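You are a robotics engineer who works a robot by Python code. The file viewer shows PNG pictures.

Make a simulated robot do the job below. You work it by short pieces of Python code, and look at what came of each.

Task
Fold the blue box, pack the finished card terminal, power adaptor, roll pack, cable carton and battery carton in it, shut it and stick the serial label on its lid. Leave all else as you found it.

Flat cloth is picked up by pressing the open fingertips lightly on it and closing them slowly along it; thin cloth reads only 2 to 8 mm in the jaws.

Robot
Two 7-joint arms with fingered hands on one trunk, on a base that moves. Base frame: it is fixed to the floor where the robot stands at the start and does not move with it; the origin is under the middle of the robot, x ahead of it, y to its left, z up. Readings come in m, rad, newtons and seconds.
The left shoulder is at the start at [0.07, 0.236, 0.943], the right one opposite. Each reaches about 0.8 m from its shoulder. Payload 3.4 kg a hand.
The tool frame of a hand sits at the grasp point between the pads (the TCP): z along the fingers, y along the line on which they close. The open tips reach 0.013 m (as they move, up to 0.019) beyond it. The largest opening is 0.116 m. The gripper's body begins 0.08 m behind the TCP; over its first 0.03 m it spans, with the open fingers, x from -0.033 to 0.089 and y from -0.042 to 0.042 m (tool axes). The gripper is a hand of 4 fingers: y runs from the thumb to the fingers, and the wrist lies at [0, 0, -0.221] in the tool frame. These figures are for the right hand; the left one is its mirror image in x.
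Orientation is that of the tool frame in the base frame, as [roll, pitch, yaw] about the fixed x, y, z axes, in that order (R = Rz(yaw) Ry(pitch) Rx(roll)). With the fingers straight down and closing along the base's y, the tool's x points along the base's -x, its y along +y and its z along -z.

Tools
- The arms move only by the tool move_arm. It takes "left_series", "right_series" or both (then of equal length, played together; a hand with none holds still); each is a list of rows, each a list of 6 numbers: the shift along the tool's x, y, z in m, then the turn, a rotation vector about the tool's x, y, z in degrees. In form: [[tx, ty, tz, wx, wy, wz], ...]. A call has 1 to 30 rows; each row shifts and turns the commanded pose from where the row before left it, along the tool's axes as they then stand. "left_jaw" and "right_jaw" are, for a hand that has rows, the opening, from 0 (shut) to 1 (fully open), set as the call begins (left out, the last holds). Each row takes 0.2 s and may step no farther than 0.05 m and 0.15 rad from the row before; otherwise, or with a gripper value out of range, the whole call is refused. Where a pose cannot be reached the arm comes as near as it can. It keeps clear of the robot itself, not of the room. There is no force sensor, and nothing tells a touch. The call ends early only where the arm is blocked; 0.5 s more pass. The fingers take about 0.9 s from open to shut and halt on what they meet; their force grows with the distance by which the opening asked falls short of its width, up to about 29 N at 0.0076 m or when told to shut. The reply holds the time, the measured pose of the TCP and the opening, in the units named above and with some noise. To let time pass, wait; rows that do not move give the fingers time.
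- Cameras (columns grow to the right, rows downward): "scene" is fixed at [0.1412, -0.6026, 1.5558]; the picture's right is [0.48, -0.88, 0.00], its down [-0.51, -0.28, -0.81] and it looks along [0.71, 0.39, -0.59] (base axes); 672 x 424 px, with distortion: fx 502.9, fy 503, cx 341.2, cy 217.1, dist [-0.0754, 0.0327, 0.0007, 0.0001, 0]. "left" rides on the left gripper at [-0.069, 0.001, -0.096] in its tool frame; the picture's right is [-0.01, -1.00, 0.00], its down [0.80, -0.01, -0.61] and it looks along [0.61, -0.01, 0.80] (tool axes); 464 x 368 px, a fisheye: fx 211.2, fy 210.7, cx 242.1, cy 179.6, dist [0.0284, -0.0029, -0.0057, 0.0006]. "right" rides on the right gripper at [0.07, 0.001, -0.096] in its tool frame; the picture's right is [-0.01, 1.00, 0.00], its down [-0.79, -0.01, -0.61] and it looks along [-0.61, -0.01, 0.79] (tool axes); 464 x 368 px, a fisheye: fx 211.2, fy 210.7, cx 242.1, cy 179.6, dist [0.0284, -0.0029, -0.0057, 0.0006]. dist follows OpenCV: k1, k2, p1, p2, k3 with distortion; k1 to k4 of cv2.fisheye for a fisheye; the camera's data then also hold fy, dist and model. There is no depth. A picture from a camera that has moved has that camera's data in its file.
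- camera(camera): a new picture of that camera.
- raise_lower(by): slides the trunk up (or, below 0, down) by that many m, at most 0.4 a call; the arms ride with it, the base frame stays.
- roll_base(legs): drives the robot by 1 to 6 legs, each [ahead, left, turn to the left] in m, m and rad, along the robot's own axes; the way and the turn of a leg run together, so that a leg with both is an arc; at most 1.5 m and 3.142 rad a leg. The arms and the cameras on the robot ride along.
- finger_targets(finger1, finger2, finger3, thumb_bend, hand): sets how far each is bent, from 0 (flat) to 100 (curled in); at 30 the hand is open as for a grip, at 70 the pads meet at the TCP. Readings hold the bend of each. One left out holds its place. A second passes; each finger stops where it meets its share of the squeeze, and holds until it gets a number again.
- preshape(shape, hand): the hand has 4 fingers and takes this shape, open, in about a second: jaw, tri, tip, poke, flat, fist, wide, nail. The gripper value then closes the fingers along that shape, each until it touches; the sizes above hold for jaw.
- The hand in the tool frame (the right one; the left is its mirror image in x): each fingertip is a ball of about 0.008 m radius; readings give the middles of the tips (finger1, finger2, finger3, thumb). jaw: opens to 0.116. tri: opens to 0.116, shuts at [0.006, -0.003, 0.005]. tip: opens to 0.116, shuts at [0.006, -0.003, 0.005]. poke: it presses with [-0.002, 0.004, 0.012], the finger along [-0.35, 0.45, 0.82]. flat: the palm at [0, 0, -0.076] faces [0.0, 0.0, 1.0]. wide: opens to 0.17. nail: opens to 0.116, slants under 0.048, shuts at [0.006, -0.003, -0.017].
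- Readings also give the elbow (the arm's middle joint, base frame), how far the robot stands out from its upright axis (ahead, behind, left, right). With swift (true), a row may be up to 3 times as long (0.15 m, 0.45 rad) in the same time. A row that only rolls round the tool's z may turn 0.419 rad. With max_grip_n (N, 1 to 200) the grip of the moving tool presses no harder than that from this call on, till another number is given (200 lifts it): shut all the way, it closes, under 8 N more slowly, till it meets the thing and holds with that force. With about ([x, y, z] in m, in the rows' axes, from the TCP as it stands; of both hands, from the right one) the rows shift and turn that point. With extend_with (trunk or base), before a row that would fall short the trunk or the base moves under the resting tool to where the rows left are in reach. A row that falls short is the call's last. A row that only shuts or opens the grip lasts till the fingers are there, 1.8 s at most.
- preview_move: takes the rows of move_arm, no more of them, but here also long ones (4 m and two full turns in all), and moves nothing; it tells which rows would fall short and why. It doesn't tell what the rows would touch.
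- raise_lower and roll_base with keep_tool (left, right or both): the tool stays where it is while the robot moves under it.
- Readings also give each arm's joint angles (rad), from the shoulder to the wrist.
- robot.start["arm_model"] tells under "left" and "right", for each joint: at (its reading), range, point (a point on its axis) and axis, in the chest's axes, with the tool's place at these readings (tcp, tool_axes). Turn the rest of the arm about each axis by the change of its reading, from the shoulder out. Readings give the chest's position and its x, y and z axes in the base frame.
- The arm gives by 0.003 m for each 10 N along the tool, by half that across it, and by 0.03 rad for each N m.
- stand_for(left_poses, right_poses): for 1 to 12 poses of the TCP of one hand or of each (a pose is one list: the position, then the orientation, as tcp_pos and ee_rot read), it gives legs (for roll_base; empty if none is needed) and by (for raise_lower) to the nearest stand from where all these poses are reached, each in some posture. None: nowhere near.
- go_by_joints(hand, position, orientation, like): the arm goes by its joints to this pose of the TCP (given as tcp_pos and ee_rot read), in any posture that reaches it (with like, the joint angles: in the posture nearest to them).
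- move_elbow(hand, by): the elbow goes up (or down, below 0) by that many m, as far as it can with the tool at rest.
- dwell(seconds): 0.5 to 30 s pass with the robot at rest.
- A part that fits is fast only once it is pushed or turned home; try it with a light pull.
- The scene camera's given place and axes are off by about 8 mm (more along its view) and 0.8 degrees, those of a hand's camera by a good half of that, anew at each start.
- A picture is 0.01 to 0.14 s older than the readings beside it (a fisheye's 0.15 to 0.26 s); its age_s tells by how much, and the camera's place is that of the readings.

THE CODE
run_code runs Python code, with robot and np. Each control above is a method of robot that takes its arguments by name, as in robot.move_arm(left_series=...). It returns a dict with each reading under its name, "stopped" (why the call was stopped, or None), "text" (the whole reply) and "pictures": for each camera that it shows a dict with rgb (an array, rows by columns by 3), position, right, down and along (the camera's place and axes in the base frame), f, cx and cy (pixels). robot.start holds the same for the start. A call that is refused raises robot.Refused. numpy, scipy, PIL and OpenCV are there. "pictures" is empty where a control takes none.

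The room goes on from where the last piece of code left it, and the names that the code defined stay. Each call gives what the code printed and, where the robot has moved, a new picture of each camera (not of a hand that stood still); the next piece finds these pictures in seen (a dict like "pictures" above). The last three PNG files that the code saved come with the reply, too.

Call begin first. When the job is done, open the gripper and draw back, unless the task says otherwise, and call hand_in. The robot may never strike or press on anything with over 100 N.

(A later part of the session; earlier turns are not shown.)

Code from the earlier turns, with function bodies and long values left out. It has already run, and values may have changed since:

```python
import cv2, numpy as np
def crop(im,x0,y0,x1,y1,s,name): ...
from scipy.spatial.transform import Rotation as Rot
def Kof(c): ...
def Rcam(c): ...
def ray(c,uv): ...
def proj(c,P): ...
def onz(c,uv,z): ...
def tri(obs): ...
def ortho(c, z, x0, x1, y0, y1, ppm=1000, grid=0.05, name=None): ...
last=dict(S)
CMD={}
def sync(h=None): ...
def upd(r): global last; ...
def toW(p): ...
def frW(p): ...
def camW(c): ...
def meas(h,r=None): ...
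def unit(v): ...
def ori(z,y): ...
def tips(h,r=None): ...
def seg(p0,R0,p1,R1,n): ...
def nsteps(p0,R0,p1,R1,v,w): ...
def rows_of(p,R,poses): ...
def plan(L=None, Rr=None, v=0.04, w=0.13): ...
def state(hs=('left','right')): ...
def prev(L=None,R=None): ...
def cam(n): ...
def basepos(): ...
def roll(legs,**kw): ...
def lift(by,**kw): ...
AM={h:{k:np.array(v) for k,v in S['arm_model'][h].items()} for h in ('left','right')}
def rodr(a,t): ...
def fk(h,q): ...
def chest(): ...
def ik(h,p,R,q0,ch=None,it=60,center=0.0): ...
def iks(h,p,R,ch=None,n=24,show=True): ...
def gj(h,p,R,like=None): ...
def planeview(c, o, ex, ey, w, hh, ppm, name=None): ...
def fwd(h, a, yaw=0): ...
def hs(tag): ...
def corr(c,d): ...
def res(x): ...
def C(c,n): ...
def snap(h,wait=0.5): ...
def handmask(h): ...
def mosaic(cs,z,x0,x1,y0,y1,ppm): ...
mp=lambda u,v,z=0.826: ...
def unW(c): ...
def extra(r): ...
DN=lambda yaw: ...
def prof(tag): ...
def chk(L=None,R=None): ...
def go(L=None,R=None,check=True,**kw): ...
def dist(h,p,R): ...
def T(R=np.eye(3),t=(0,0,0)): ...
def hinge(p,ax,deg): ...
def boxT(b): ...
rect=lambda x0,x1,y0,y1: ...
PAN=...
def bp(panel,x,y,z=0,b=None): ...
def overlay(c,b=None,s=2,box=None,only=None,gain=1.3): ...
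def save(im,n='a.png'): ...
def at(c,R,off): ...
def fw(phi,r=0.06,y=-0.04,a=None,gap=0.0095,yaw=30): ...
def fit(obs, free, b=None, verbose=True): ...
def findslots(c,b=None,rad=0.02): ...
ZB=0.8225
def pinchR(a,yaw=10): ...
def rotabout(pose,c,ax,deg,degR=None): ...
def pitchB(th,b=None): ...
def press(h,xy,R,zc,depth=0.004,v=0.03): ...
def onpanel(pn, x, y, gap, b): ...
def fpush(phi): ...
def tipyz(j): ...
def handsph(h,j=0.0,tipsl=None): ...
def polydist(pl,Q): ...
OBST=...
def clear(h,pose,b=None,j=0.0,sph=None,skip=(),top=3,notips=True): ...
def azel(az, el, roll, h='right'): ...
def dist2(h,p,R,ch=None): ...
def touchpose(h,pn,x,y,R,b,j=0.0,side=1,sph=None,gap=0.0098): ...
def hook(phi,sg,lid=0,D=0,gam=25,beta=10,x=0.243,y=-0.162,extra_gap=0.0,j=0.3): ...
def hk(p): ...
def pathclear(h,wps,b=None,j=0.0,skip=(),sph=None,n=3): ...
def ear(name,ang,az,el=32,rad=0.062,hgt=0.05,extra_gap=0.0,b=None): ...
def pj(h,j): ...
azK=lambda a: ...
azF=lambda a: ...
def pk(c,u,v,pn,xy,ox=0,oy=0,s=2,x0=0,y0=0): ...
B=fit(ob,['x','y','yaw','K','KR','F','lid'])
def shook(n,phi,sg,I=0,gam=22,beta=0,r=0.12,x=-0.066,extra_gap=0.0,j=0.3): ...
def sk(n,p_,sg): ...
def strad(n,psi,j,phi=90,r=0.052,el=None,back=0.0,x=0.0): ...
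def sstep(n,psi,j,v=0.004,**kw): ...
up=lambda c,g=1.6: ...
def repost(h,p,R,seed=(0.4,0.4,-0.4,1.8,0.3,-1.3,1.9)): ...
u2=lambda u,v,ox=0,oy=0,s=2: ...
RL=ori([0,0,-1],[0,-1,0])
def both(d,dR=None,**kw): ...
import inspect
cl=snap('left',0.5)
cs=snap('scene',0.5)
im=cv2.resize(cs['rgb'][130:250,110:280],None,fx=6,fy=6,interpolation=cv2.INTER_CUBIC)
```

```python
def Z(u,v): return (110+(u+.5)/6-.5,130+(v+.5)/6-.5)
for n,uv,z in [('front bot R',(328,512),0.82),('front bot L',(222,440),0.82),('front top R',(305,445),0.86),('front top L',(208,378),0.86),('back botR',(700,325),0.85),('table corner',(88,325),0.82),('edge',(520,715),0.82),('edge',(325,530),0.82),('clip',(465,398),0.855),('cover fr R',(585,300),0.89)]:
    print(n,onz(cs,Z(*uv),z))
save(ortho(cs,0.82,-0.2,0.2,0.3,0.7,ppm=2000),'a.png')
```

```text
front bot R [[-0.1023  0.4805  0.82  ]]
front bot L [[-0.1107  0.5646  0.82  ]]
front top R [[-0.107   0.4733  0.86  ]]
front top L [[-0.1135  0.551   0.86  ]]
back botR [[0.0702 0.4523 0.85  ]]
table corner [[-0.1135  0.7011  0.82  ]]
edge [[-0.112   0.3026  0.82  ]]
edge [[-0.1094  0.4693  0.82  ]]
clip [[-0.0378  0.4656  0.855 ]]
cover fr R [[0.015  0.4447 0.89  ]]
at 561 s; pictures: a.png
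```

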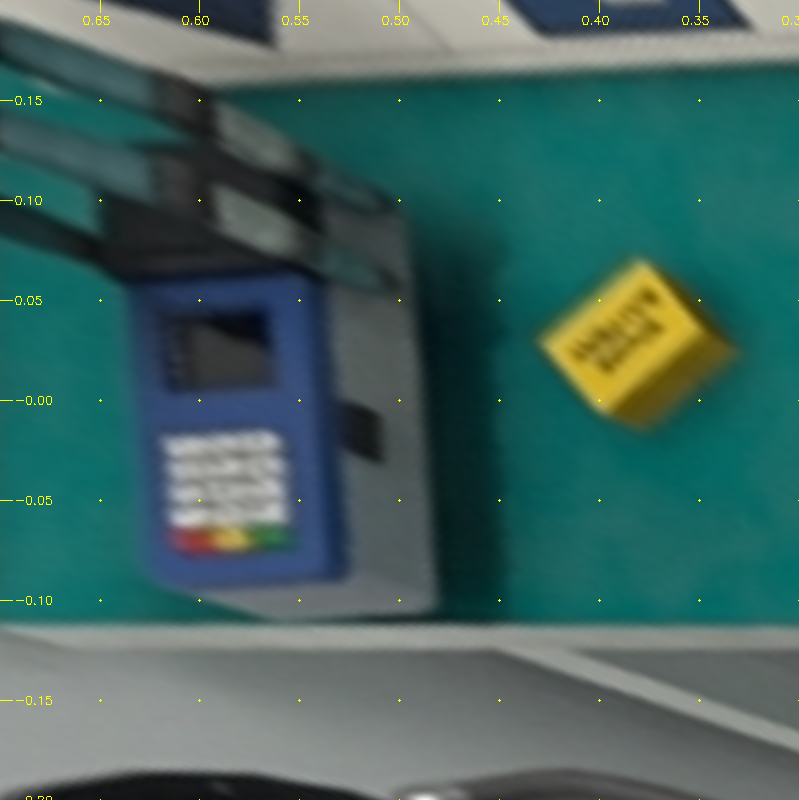

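```python
from scipy.optimize import least_squares
obsT=[((328,512),(-0.094,-0.039,0)),((305,445),(-0.094,-0.039,0.04)),((208,378),(-0.094,0.039,0.04)),((222,440),(-0.094,0.039,0.0)),((703,322),(0.094,-0.039,0))]
tp=tips('left')
def Tp(v,q): return np.array(v[:3])+Rot.from_euler('zy',[v[3],v[4]],degrees=True).apply(q)
def res(v):
    r=[]
    for uv,q in obsT: r+=list(proj(cs,np.array([Tp(v,q)]))[0]-np.array(Z(*uv)))
    Rm=Rot.from_euler('zy',[v[3],v[4]],degrees=True).as_matrix()
    loc=(tp-np.array(v[:3]))@Rm
    r+=list((np.abs(loc[:,1])-0.047)*1000)
    return r
s=least_squares(res,[-0.02,0.49,0.85,3,0]); print(s.x.round(4),np.round(s.fun,1))
p,R=meas('left')
TERM_off=R.T@(s.x[:3]-p); print('centre-bottom in tool',TERM_off)
print(DN(0),RL)
print(AM['left']['range'].T)
wp=[((0.043,0.4985,0.98),RL),((-0.03,0.33,0.99),Rot.from_euler('z',45,degrees=True).as_matrix()@RL),((-0.03,0.2,0.99),DN(0)),((-0.02,0.005,0.99),DN(0)),((-0.005,0.005,0.85),DN(0))]
print(chk(L=wp))
```

```text
[-0.0263  0.4853  0.8478  4.0933 -1.9011] [-0.   1.2 -0.3 -1.  -0.4 -1.5  1.5  1.3 -0.8  0.1 -0.1 -0.1 -0.1 -0.1]
centre-bottom in tool [-0.0695  0.0148  0.0258]
[[ 0.  1.  0.]
 [ 1.  0.  0.]
 [ 0.  0. -1.]] [[ 1.  0.  0.]
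 [ 0. -1.  0.]
 [ 0.  0. -1.]]
[[-1.1519 -0.4014 -2.5656  0.0349 -2.8623 -2.0071 -3.002 ]
 [ 2.9671  2.5656  2.5656  2.5133  2.8623  2.0071  3.002 ]]
[]
at 561 s; pictures: scene
```

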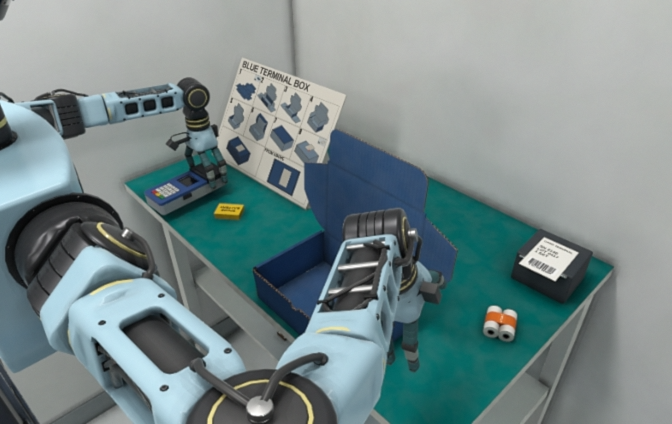

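```python
c0=C(robot.start['pictures']['scene'],'scene')
im=cv2.resize(c0['rgb'][130:250,110:280],None,fx=6,fy=6,interpolation=cv2.INTER_CUBIC)
im=np.ascontiguousarray(np.clip(im*1.3,0,255).astype(np.uint8))
def drawbox(im,c,ctr,dims,yaw,x0=0,y0=0,s=1,col=(255,255,0),pitch=0):
    Rm=Rot.from_euler('zy',[yaw,pitch],degrees=True).as_matrix()
    V=np.array([[sx*dims[0]/2,sy*dims[1]/2,z*dims[2]] for sx in(-1,1) for sy in(-1,1) for z in(0,1)])
    P=np.array(ctr)+V@Rm.T
    for i in range(8):
        for j in range(i):
            if (np.abs(V[i]-V[j])>1e-9).sum()==1:
                uv=(proj(c,np.linspace(P[i],P[j],8))-[x0,y0]+.5)*s-.5
                if np.abs(uv).max()<5000: cv2.polylines(im,[(uv*16).astype(np.int32)],False,col,1,cv2.LINE_AA,4)
    return im
drawbox(im,c0,(0.02,0.4985,0.82),(0.19,0.08,0.04),0,110,130,6)
save(im,'a.png')
```

```text
at 561 s; pictures: a.png
```

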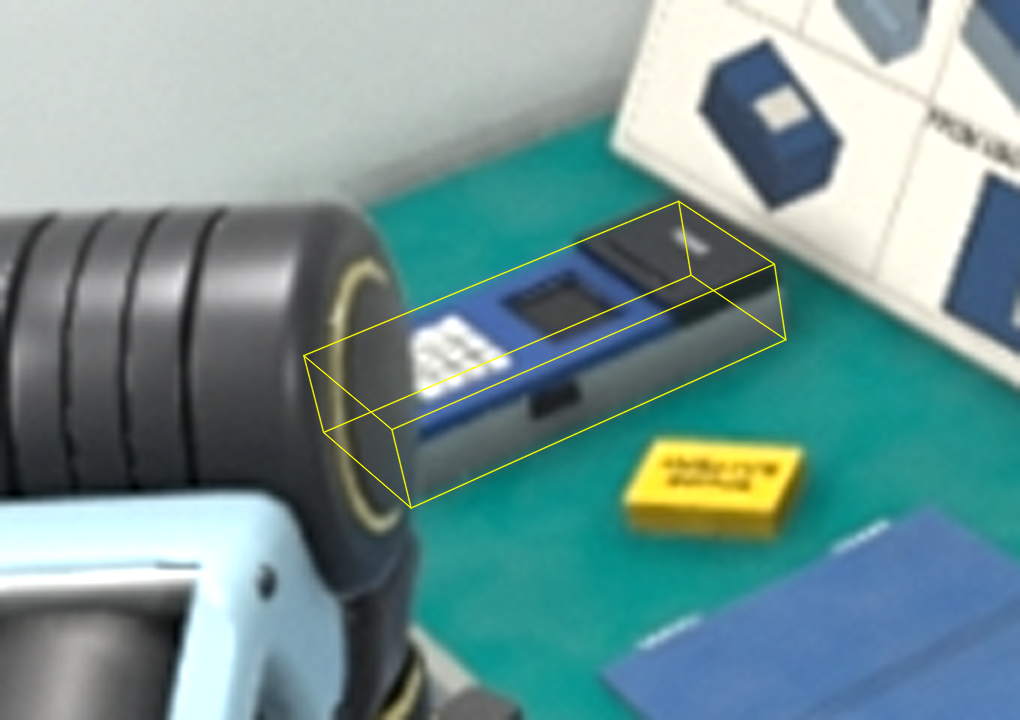

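```python
go(L=[((0.086,0.505,0.876),RL)],v=0.015)
cs=snap('scene',0.3); cl=snap('left',0)
go(L=[((0.086,0.505,0.849),RL)],v=0.008)
cs2=snap('scene',0.3); cl2=snap('left',0)
def crop(c,x0,y0,x1,y1,s=4,g=1.3): return np.ascontiguousarray(np.clip(cv2.resize(c['rgb'][y0:y1,x0:x1],None,fx=s,fy=s,interpolation=cv2.INTER_CUBIC)*g,0,255).astype(np.uint8))
save(np.hstack([crop(cs,120,130,270,250),crop(cs2,120,130,270,250)]),'a.png')
print(tips('left'))
```

```text
left p [0.0868 0.5045 0.8735] err mm [ 0.8 -0.5 -2.5] deg [-0.1  0.1 -0.1] gap 0.0731 q [ 1.06  0.74 -0.97  0.84  1.14 -1.5  -1.57] elb [-0.22  0.48  1.13]
Traceback (most recent call last):
  File "code98", line 2, in <module>
    cs=snap('scene',0.3); cl=snap('left',0)
  File "code18", line 7, in snap
    if wait: upd(robot.dwell(seconds=wait))
                 ~~~~~~~~~~~^^^^^^^^^^^^^^
Refused: 0.3 is not a number from 0.5 to 30
at 562 s; pictures: scene, left
```

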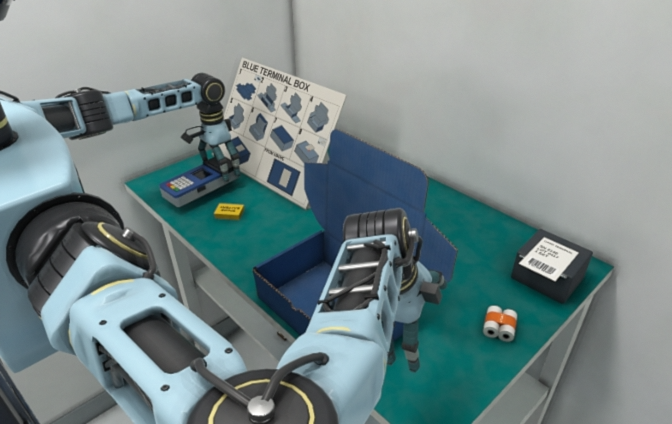

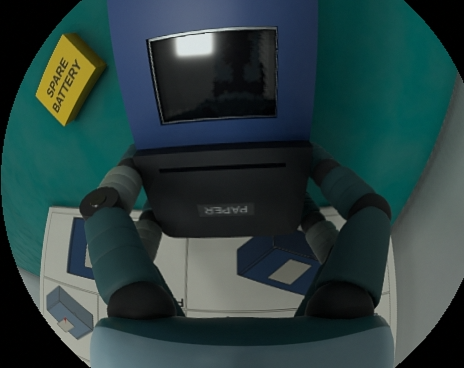

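```python
def crop(c,x0,y0,x1,y1,s=4,g=1.3): return np.ascontiguousarray(np.clip(cv2.resize(c['rgb'][y0:y1,x0:x1],None,fx=s,fy=s,interpolation=cv2.INTER_CUBIC)*g,0,255).astype(np.uint8))
go(L=[((0.086,0.505,0.848),RL)],v=0.008)
cs=snap('scene',0.5); cl=snap('left',0)
print(tips('left'))
go(L=[(None,None)],lj=1.0,check=False)
cs2=snap('scene',0.5); cl2=snap('left',0)
save(np.hstack([crop(cs,120,130,270,250),crop(cs2,120,130,270,250)]),'a.png')
save(np.hstack([cl['rgb'],cl2['rgb']]),'b.png')
print(tips('left'))
```

```text
left p [0.0868 0.5045 0.8454] err mm [ 0.8 -0.5 -2.6] deg [-0.1  0.3 -0.1] gap 0.0731 q [ 1.04  0.7  -0.97  0.76  1.13 -1.44 -1.6 ] elb [-0.21  0.47  1.12]
[[0.0671 0.4462 0.8407]
 [0.1056 0.4489 0.8398]
 [0.1061 0.5429 0.8399]
 [0.0672 0.5402 0.8414]]
left p [0.0867 0.5043 0.8456] err mm [ 0.7 -0.7 -2.4] deg [-0.2  0.4 -0.2] gap 0.1151 q [ 1.04  0.69 -0.97  0.75  1.13 -1.44 -1.61] elb [-0.21  0.47  1.12]
[[0.0675 0.4383 0.8412]
 [0.1051 0.4383 0.8398]
 [0.1061 0.5703 0.8408]
 [0.0677 0.571  0.8416]]
at 566 s; pictures: scene, left, a.png, b.png
```

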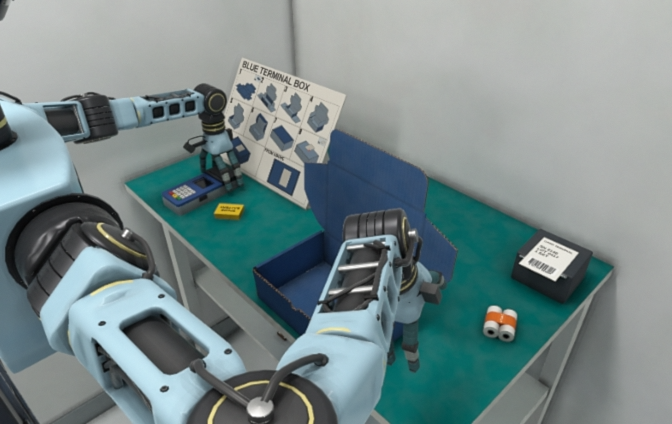

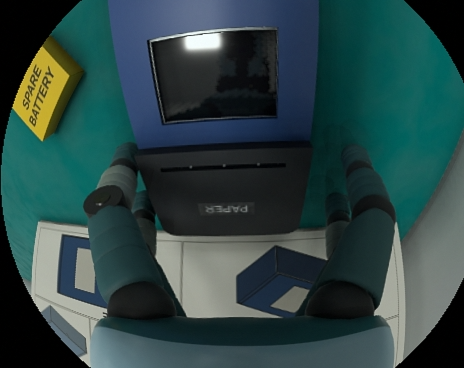

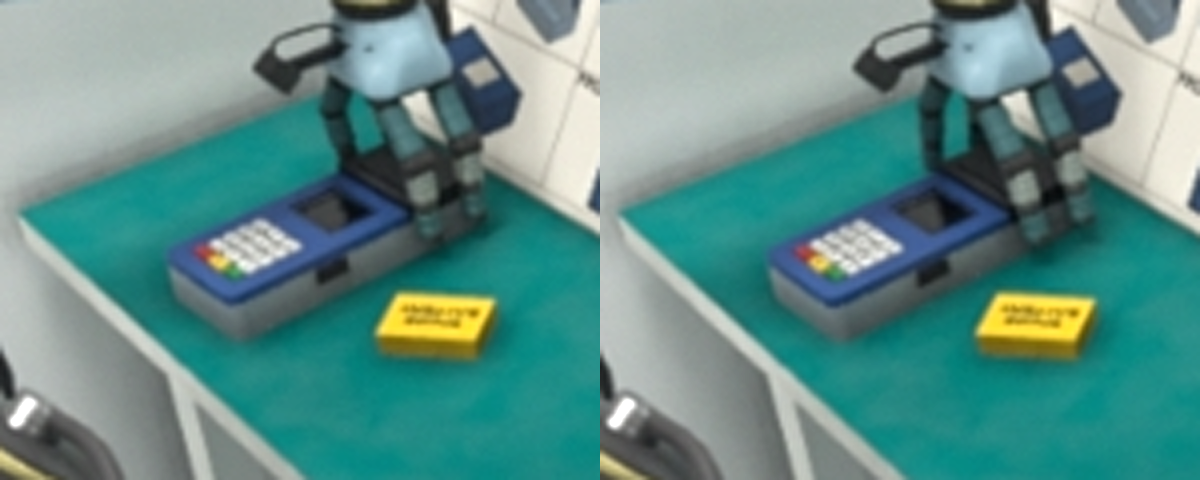

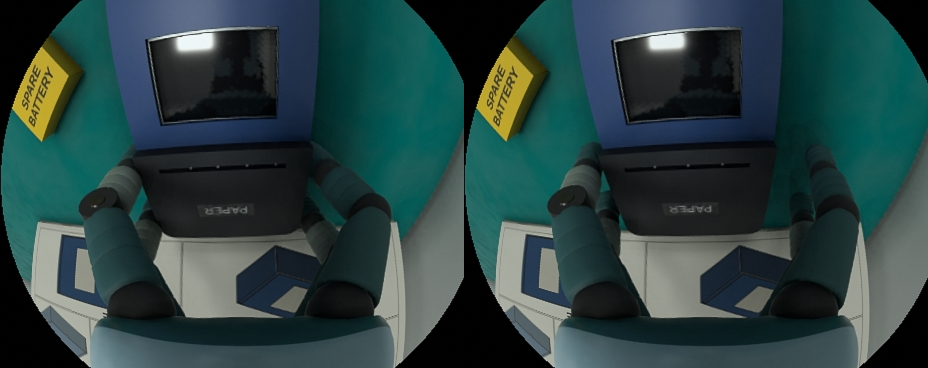

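```python
def RZ(d): return Rot.from_euler('z',d,degrees=True).as_matrix()
R4=RZ(4.1)@RL
go(L=[((0.086,0.495,0.85),R4),((0.086,0.495,0.91),R4),((0.038,0.4915,0.91),R4)],v=0.02)
cl0=snap('left',0.5)
go(L=[((0.038,0.4915,0.848),R4)],v=0.015)
cl1=snap('left',0.5); cs=snap('scene',0)
im=crop(cs,120,130,270,250); drawbox(im,cs,(0.017,0.4897,0.82),(0.19,0.08,0.04),4.1,120,130,4)
save(im,'a.png')
a=up(cl0,1.4); drawbox(a,cl0,(0.017,0.4897,0.82),(0.19,0.08,0.04),4.1,0,0,2); save(a,'b.png')
```

```text
left p [0.0387 0.4924 0.9081] err mm [ 0.7  0.9 -1.9] deg [-0.  -0.  -0.1] gap 0.1151 q [ 0.98  1.   -0.96  1.3   1.25 -1.57 -1.29] elb [-0.27  0.53  1.14]
left p [0.0379 0.4914 0.8458] err mm [-0.1 -0.1 -2.2] deg [-0.   0.2 -0.2] gap 0.1151 q [ 0.89  0.93 -0.99  1.2   1.21 -1.44 -1.32] elb [-0.26  0.52  1.12]
at 570 s; pictures: scene, left, a.png, b.png
```

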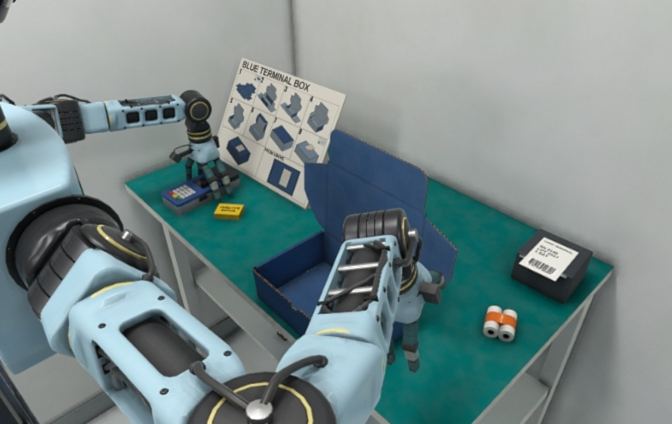

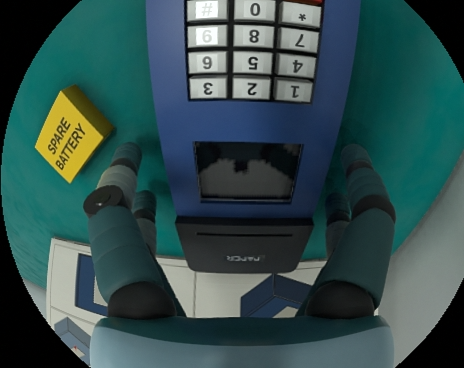

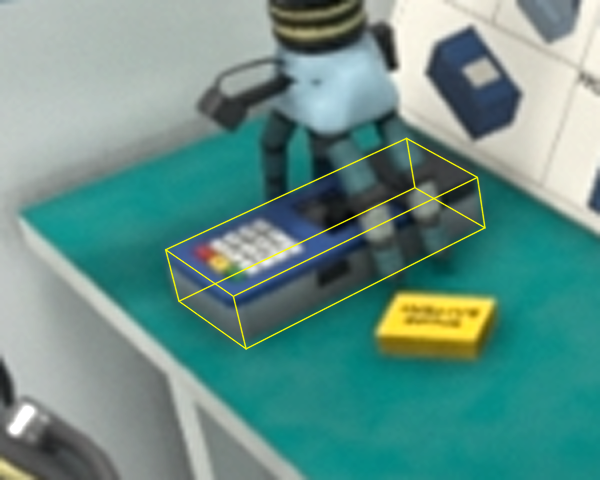

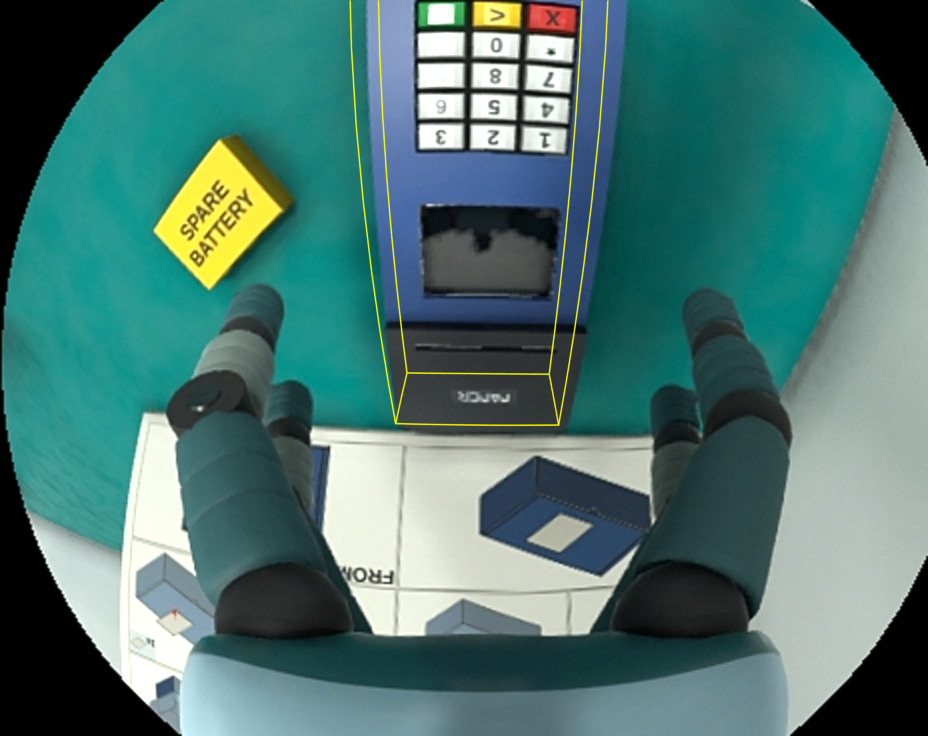

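```python
go(L=[((0.036,0.4955,0.848),R4)],v=0.01,max_grip_n=200)
ims=[]
for j in (0.76,0.68,0.60):
    pj('left',j); c=snap('left',0.5); ims.append(c['rgb']); print(j,np.array(last['left_fingertips']).round(4)[:,1], last['left_opening'] if 'left_opening' in last else '')
save(np.hstack(ims),'a.png')
state(['left'])
```

```text
left p [0.0367 0.4965 0.8468] err mm [ 0.7  1.  -1.2] deg [-0.   0.1 -0.1] gap 0.1151 q [ 0.89  0.94 -0.98  1.21  1.21 -1.44 -1.33] elb [-0.26  0.52  1.12]
0.76 [ 0.0516  0.0525 -0.0521 -0.0528] 
0.68 [ 0.0483  0.0497 -0.0464 -0.0471] 
0.6 [ 0.0469  0.0481 -0.0456 -0.0463] 
left p [0.0368 0.4963 0.8466] err mm [ 0.8  0.8 -1.4] deg [-0.   0.1 -0.2] gap 0.0797 q [ 0.89  0.94 -0.98  1.21  1.21 -1.44 -1.33] elb [-0.26  0.52  1.12]
at 575 s; pictures: scene, left, a.png
```

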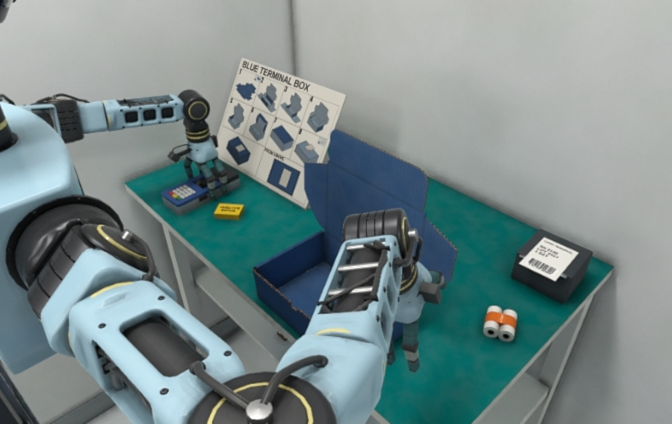

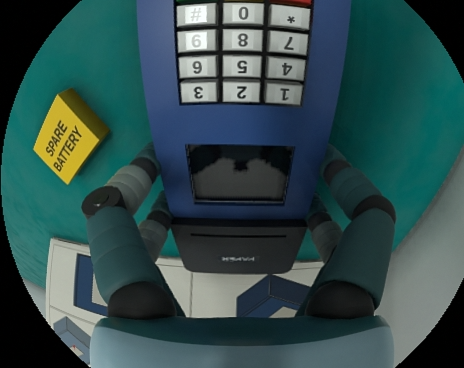

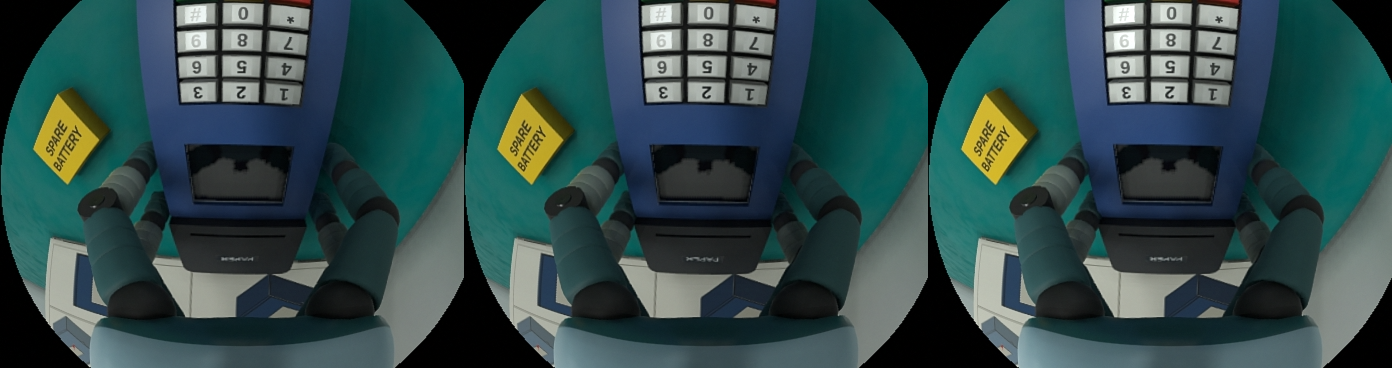

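```python
go(L=[((0.036,0.4955,0.878),R4)],v=0.01)
c=snap('left',1.0); cs=snap('scene',0)
print(np.array(last['left_fingertips']).round(4))
save(crop(cs,120,130,270,250),'a.png')
r=upd(robot.move_elbow(hand='right',by=-0.3)); print(extra(r)); state()
```

```text
left p [0.037  0.4962 0.8763] err mm [ 1.   0.7 -1.7] deg [-0.  -0.1  0. ] gap 0.0797 q [ 0.92  0.98 -0.96  1.26  1.23 -1.5  -1.31] elb [-0.27  0.53  1.13]
[[-0.0193  0.0469  0.0052]
 [ 0.0193  0.0481  0.0049]
 [ 0.0192 -0.0456  0.0049]
 [-0.0188 -0.0463  0.0051]]
['right hand out of reach, approached as far as the arm can: row 1']
left p [0.0366 0.496  0.8759] err mm [ 0.6  0.5 -2.1] deg [-0.1 -0.1  0. ] gap 0.0797 q [ 0.93  0.98 -0.98  1.26  1.24 -1.5  -1.31] elb [-0.27  0.53  1.13]
right p [-0.0523 -0.2833  0.9979] err mm [ 0.4  0.8 -0.1] deg [-0.3  0.1 -0. ] gap 0.1159 q [ 2.43  1.72 -2.45  2.27  1.22 -1.26  0.28] elb [-0.41 -0.43  1.19]
at 580 s; pictures: scene, left, a.png
```

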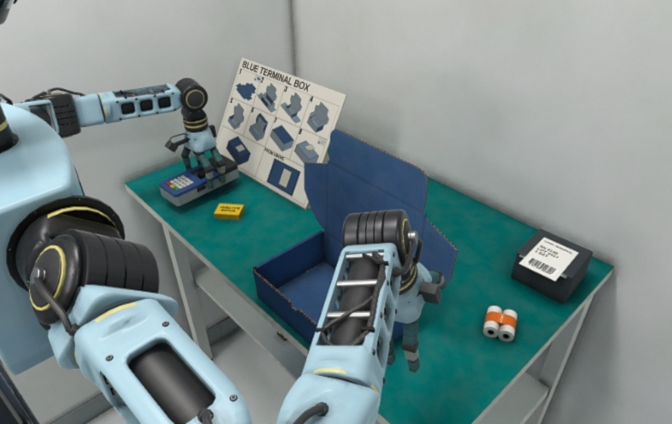

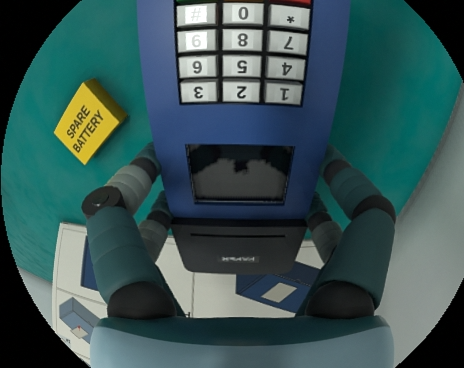

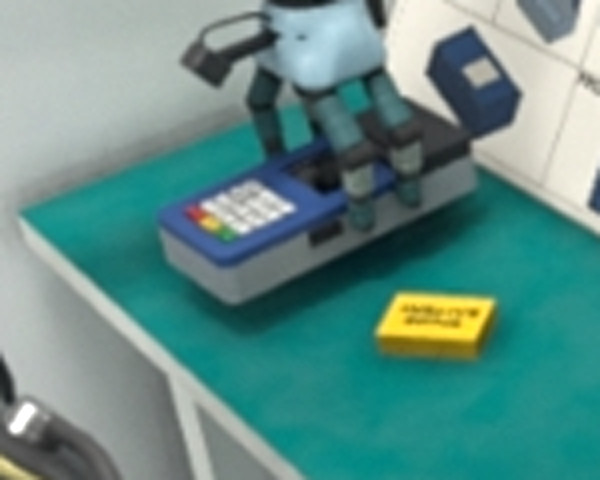

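```python
r=upd(robot.move_elbow(hand='right',by=0.05)); print(extra(r)); sync('right'); state(['right'])
Rp=azel(-10,20,-110,'right')
iks('right',np.array([-0.08,-0.47,0.97]),Rp)
print(chk(R=[((-0.1,-0.42,1.0),CMD['right'][1]),((-0.08,-0.47,0.97),Rp)]))
```

```text
[]
right p [-0.0511 -0.2835  0.9991] err mm [0. 0. 0.] deg [0. 0. 0.] gap 0.1159 q [ 1.3   1.66 -1.42  2.26  1.25 -1.12  0.34] elb [-0.41 -0.43  1.23]
   right [-0.57  0.33  0.84  2.02  1.21 -0.66 -0.95] margin 0.49 elbow [-0.54 -0.27  1.01]
   right [ 0.41  1.97 -1.42  2.02  1.94  0.7  -0.57] margin 0.49 elbow [-0.45 -0.42  1.3 ]
   right [ 0.94  1.98 -1.79  2.02 -1.24 -0.52  2.46] margin 0.49 elbow [-0.49 -0.42  1.27]
   right [-0.26  0.09  0.99  2.02 -2.06  0.98  1.99] margin 0.49 elbow [-0.47 -0.21  0.96]
   right [ 2.55  0.9   2.31  2.02  2.15  1.15 -0.28] margin 0.26 elbow [-0.31 -0.39  1.35]
[]
at 582 s; pictures: scene
```

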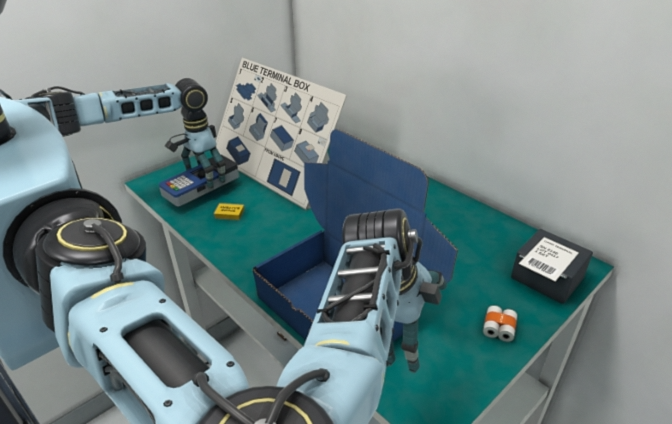

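```python
go(R=[((-0.1,-0.42,1.0),CMD['right'][1]),((-0.08,-0.47,0.97),Rp)],v=0.03,w=0.1)
r=upd(robot.move_elbow(hand='right',by=-0.2)); print(extra(r)); state(['right'])
RT=RZ(90)@RL
wp=[((0.036,0.4955,0.98),R4),((-0.03,0.33,0.99),RZ(45)@RL),((-0.03,0.2,0.99),RT),((-0.02,-0.04,0.98),RT)]
print(pathclear('left',wp,j=0.68))
go(L=wp,v=0.02,w=0.07)
cl=snap('left',0.5); cs=snap('scene',0)
save(overlay(cl),'a.png'); save(overlay(cs,s=3,box=(220,100,480,380)),'b.png')
```

```text
right p [-0.0818 -0.4693  0.9677] err mm [-1.8  0.7 -2.3] deg [0.2 0.2 0.2] gap 0.1159 q [ 1.95  2.32 -2.32  2.04  0.63 -0.08  0.15] elb [-0.57 -0.37  1.14]
['right hand out of reach, approached as far as the arm can: row 1']
right p [-0.0805 -0.4696  0.9692] err mm [-0.5  0.4 -0.8] deg [-0.2 -0.  -0. ] gap 0.1159 q [ 2.26  2.56 -2.35  2.04  1.24 -0.35 -0.69] elb [-0.57 -0.32  1.07]
[(-1.7, 'terminal', 'tip', 0.0), (23.1, 'lid', 'prox', 0.99), (27.7, 'DL', 'prox', 0.87)]
left p [-0.02   -0.0395  0.9792] err mm [-0.   0.5 -0.8] deg [-0.5  0.2 -0.4] gap 0.0797 q [ 1.33 -0.19 -1.3   1.06  1.21 -1.71  1.19] elb [-0.16  0.24  1.17]
at 597 s; pictures: scene, right, left, a.png, b.png
```

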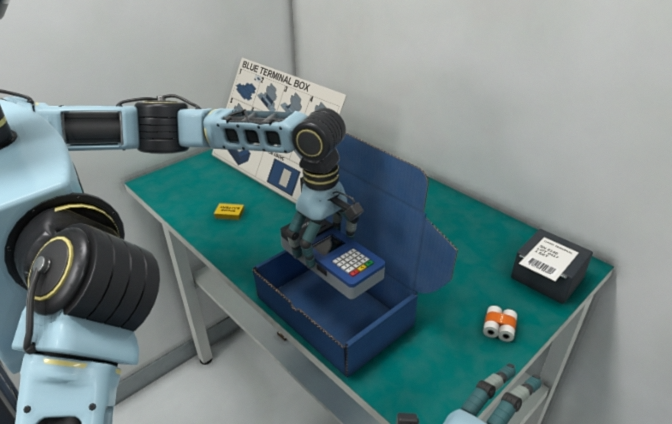

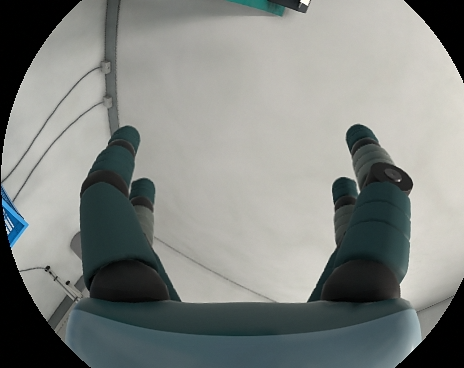

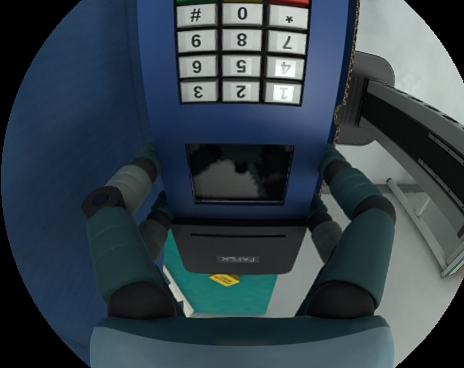

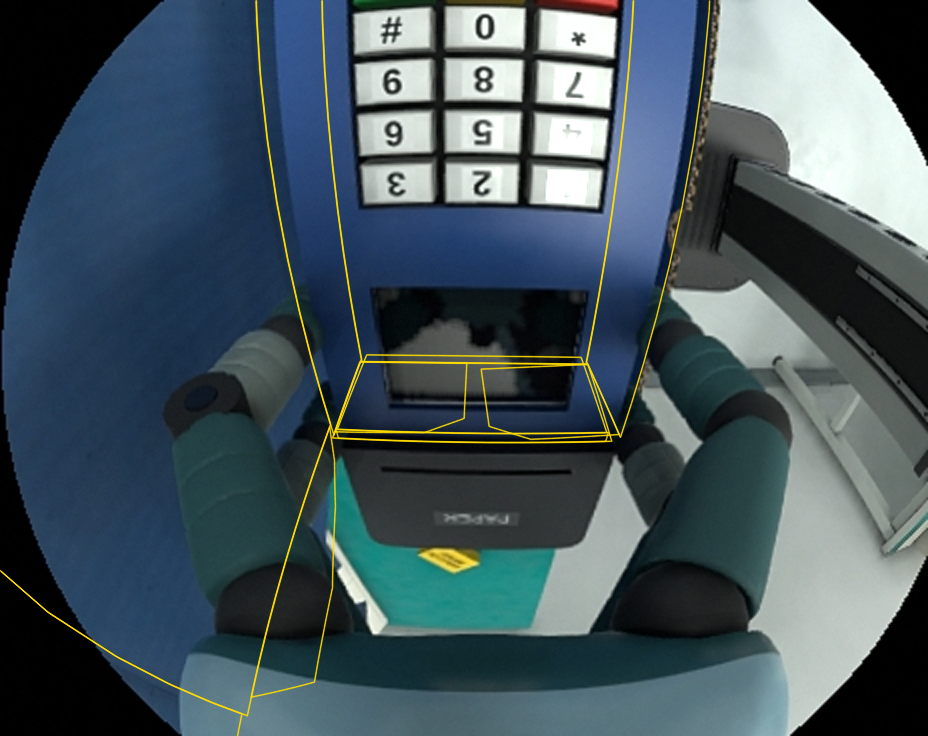

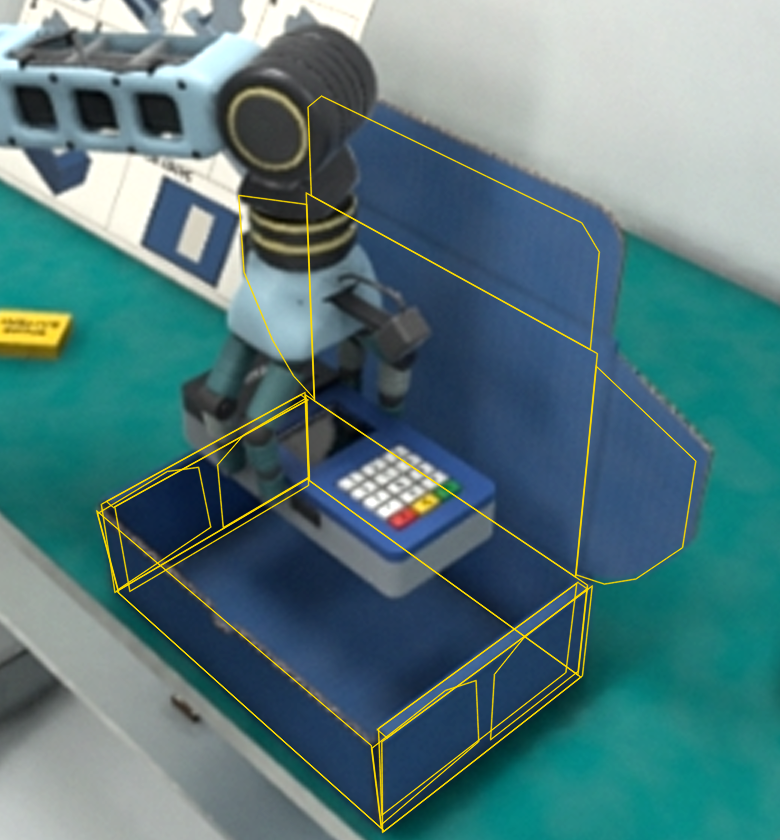

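```python
for k in PAN: print(k,np.round(PAN[k],4).tolist())
ims=[]
for K,l in ((90,-5),(87,-2)):
    b=dict(B,K=K,lid=l); ims.append(overlay(cs,b,s=3,box=(290,110,480,330),only=['lid','tuck','DL','DR','K']))
save(np.hstack(ims),'a.png')
save(crop(cs,250,270,330,360,s=8),'b.png')
```

```text
base [[-0.0855, -0.133], [-0.0855, 0.133], [0.0855, 0.133], [0.0855, -0.133]]
F [[-0.1645, -0.1305], [-0.1645, 0.1305], [-0.0855, 0.1305], [-0.0855, -0.1305]]
K [[0.0855, -0.1305], [0.0855, 0.1305], [0.165, 0.1305], [0.165, -0.1305]]
lid [[0.165, -0.121], [0.165, 0.121], [0.3325, 0.121], [0.3325, -0.121]]
tuck [[0.3325, -0.116], [0.3325, 0.116], [0.395, 0.116], [0.407, 0.103], [0.407, -0.103], [0.395, -0.116]]
FL [[-0.089, 0.1305], [-0.089, 0.211], [-0.147, 0.211], [-0.16, 0.187], [-0.162, 0.1305]]
KL [[0.089, 0.1305], [0.089, 0.211], [0.147, 0.211], [0.16, 0.187], [0.162, 0.1305]]
SL [[-0.087, 0.133], [-0.087, 0.2125], [0.087, 0.2125], [0.087, 0.133]]
GL [[-0.083, 0.2125], [-0.083, 0.2205], [0.083, 0.2205], [0.083, 0.2125]]
IL [[-0.082, 0.2205], [0.082, 0.2205], [0.08, 0.298], [-0.08, 0.298]]
DL [[0.167, 0.121], [0.175, 0.143], [0.195, 0.165], [0.239, 0.193], [0.301, 0.193], [0.324, 0.121]]
FR [[-0.089, -0.1305], [-0.089, -0.211], [-0.147, -0.211], [-0.16, -0.187], [-0.162, -0.1305]]
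KR [[0.089, -0.1305], [0.089, -0.211], [0.147, -0.211], [0.16, -0.187], [0.162, -0.1305]]
SR [[-0.087, -0.133], [-0.087, -0.2125], [0.087, -0.2125], [0.087, -0.133]]
GR [[-0.083, -0.2125], [-0.083, -0.2205], [0.083, -0.2205], [0.083, -0.2125]]
IR [[-0.082, -0.2205], [0.082, -0.2205], [0.08, -0.298], [-0.08, -0.298]]
DR [[0.167, -0.121], [0.175, -0.143], [0.195, -0.165], [0.239, -0.193], [0.301, -0.193], [0.324, -0.121]]
at 597 s; pictures: a.png, b.png
```

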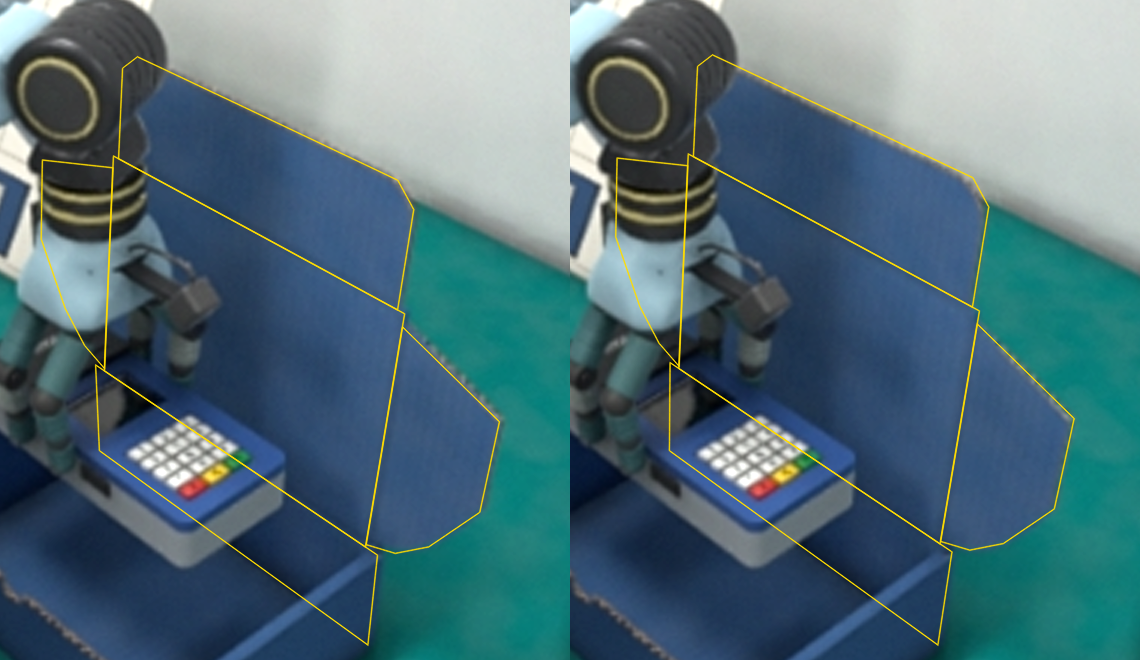

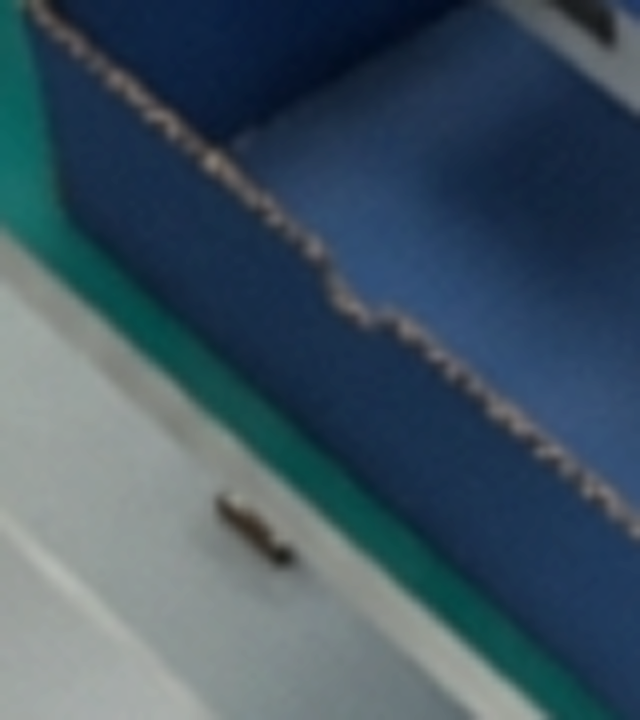

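```python
B.update(K=87,lid=-2)
OBST.pop('terminal',None)
RT=RZ(90.8)@RL
def bw(x,y,z): return bp('base',x,y,0)+np.array([0,0,z-ZB])
pT=bw(0.012,0.021,0.8505)
for j in (0.68,0.76,0.8): print(j,clear('left',(pT,RT),j=j))
wp=[(pT+[0,0,0.12],RT),(pT+[0,0,0.012],RT)]
print(pathclear('left',wp,j=0.68))
go(L=wp,v=0.015)
cl=snap('left',0.5); cs=snap('scene',0)
save(overlay(cl),'a.png'); save(overlay(cs,s=4,box=(240,190,440,380),only=['base']),'b.png')
```

```text
0.68 [(9.6, 'K', 'prox'), (13.1, 'lid', 'prox'), (14.1, 'base', 'tip')]
0.76 [(9.0, 'K', 'prox'), (12.3, 'lid', 'prox'), (14.1, 'base', 'tip')]
0.8 [(8.9, 'K', 'prox'), (12.1, 'lid', 'prox'), (14.1, 'base', 'tip')]
[(10.3, 'K', 'prox', 0.92), (10.3, 'lid', 'prox', 0.92), (26.1, 'base', 'tip', 0.92)]
left p [-0.0028 -0.0416  0.8622] err mm [ 0.5 -2.  -0.3] deg [-0.2  0.  -0.2] gap 0.0798 q [ 1.16 -0.3  -1.39  0.74  1.09 -1.47  1.04] elb [-0.18  0.21  1.12]
at 601 s; pictures: scene, left, a.png, b.png
```

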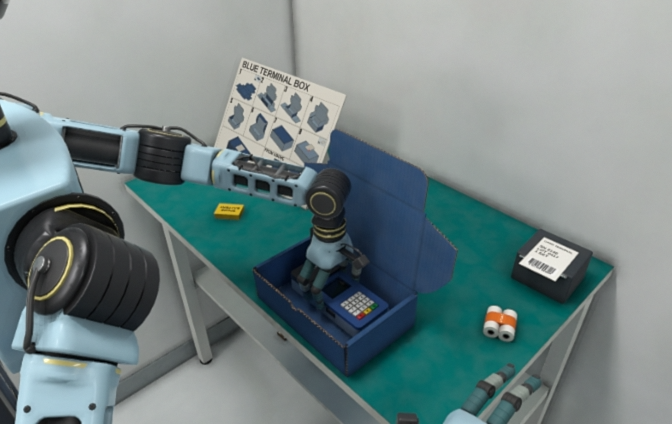

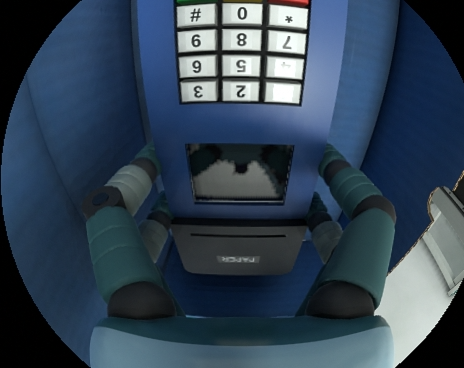

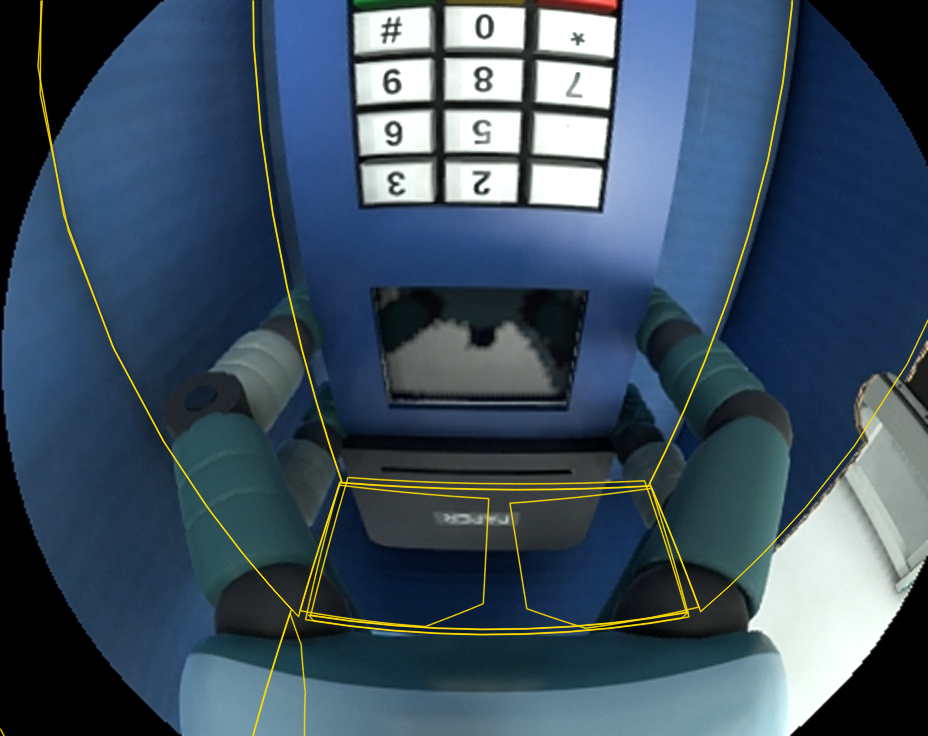

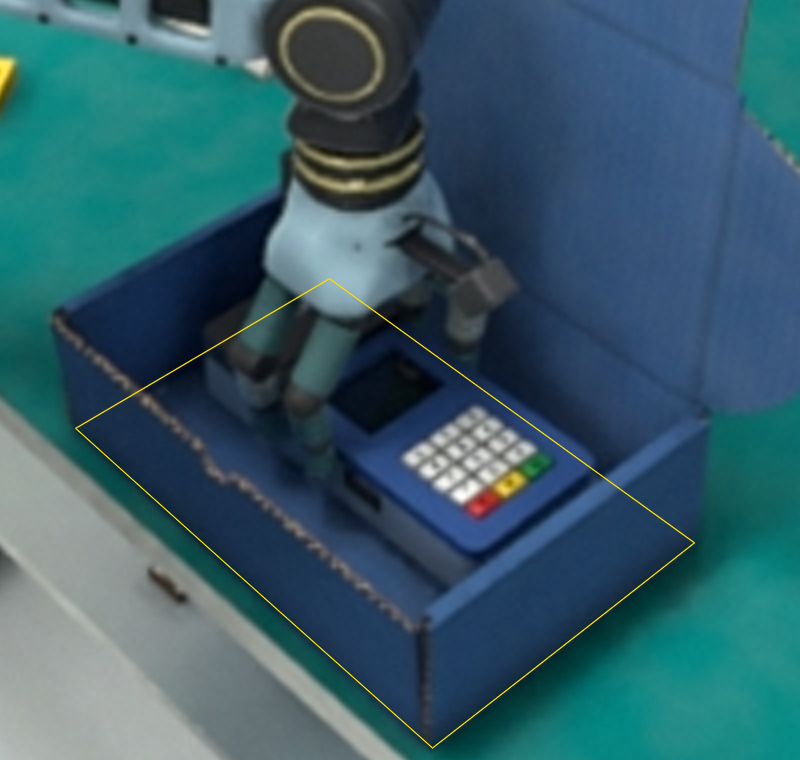

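```python
pT=bw(0.017,0.022,0.8500)
go(L=[(pT+[0,0,0.010],RT),(pT,RT)],v=0.005)
pj('left',0.80); upd(robot.dwell(seconds=0.5)); state(['left'])
go(L=[(pT+[-0.002,0,0.04],RT),(pT+[-0.01,0,0.12],RT)],v=0.015)
cl=snap('left',0.5); cs=snap('scene',0)
a=overlay(cl); tc=bw(0.017,0.001,0.824); drawbox(a,cl,tc,(0.19,0.08,0.04),89.4,0,0,2,(255,0,0)); save(a,'a.png')
a=overlay(cs,s=4,box=(240,190,440,380),only=['base']); drawbox(a,cs,tc,(0.19,0.08,0.04),89.4,240,190,4,(255,0,0)); save(a,'b.png')
```

```text
left p [ 0.0017 -0.0386  0.8494] err mm [-0.   0.1 -0.6] deg [-0.3 -0.  -0.2] gap 0.0798 q [ 1.14 -0.32 -1.39  0.67  1.08 -1.44  1.  ] elb [-0.19  0.2   1.13]
left p [ 0.0018 -0.0385  0.8487] err mm [ 0.   0.2 -1.3] deg [-0.3  0.  -0.2] gap 0.0955 q [ 1.14 -0.33 -1.39  0.66  1.08 -1.43  1.  ] elb [-0.18  0.2   1.12]
left p [-0.0073 -0.0396  0.9684] err mm [ 1.  -1.  -1.6] deg [-0.4  0.  -0.2] gap 0.0955 q [ 1.32 -0.22 -1.3   0.98  1.19 -1.68  1.15] elb [-0.16  0.23  1.17]
at 606 s; pictures: scene, left, a.png, b.png
```

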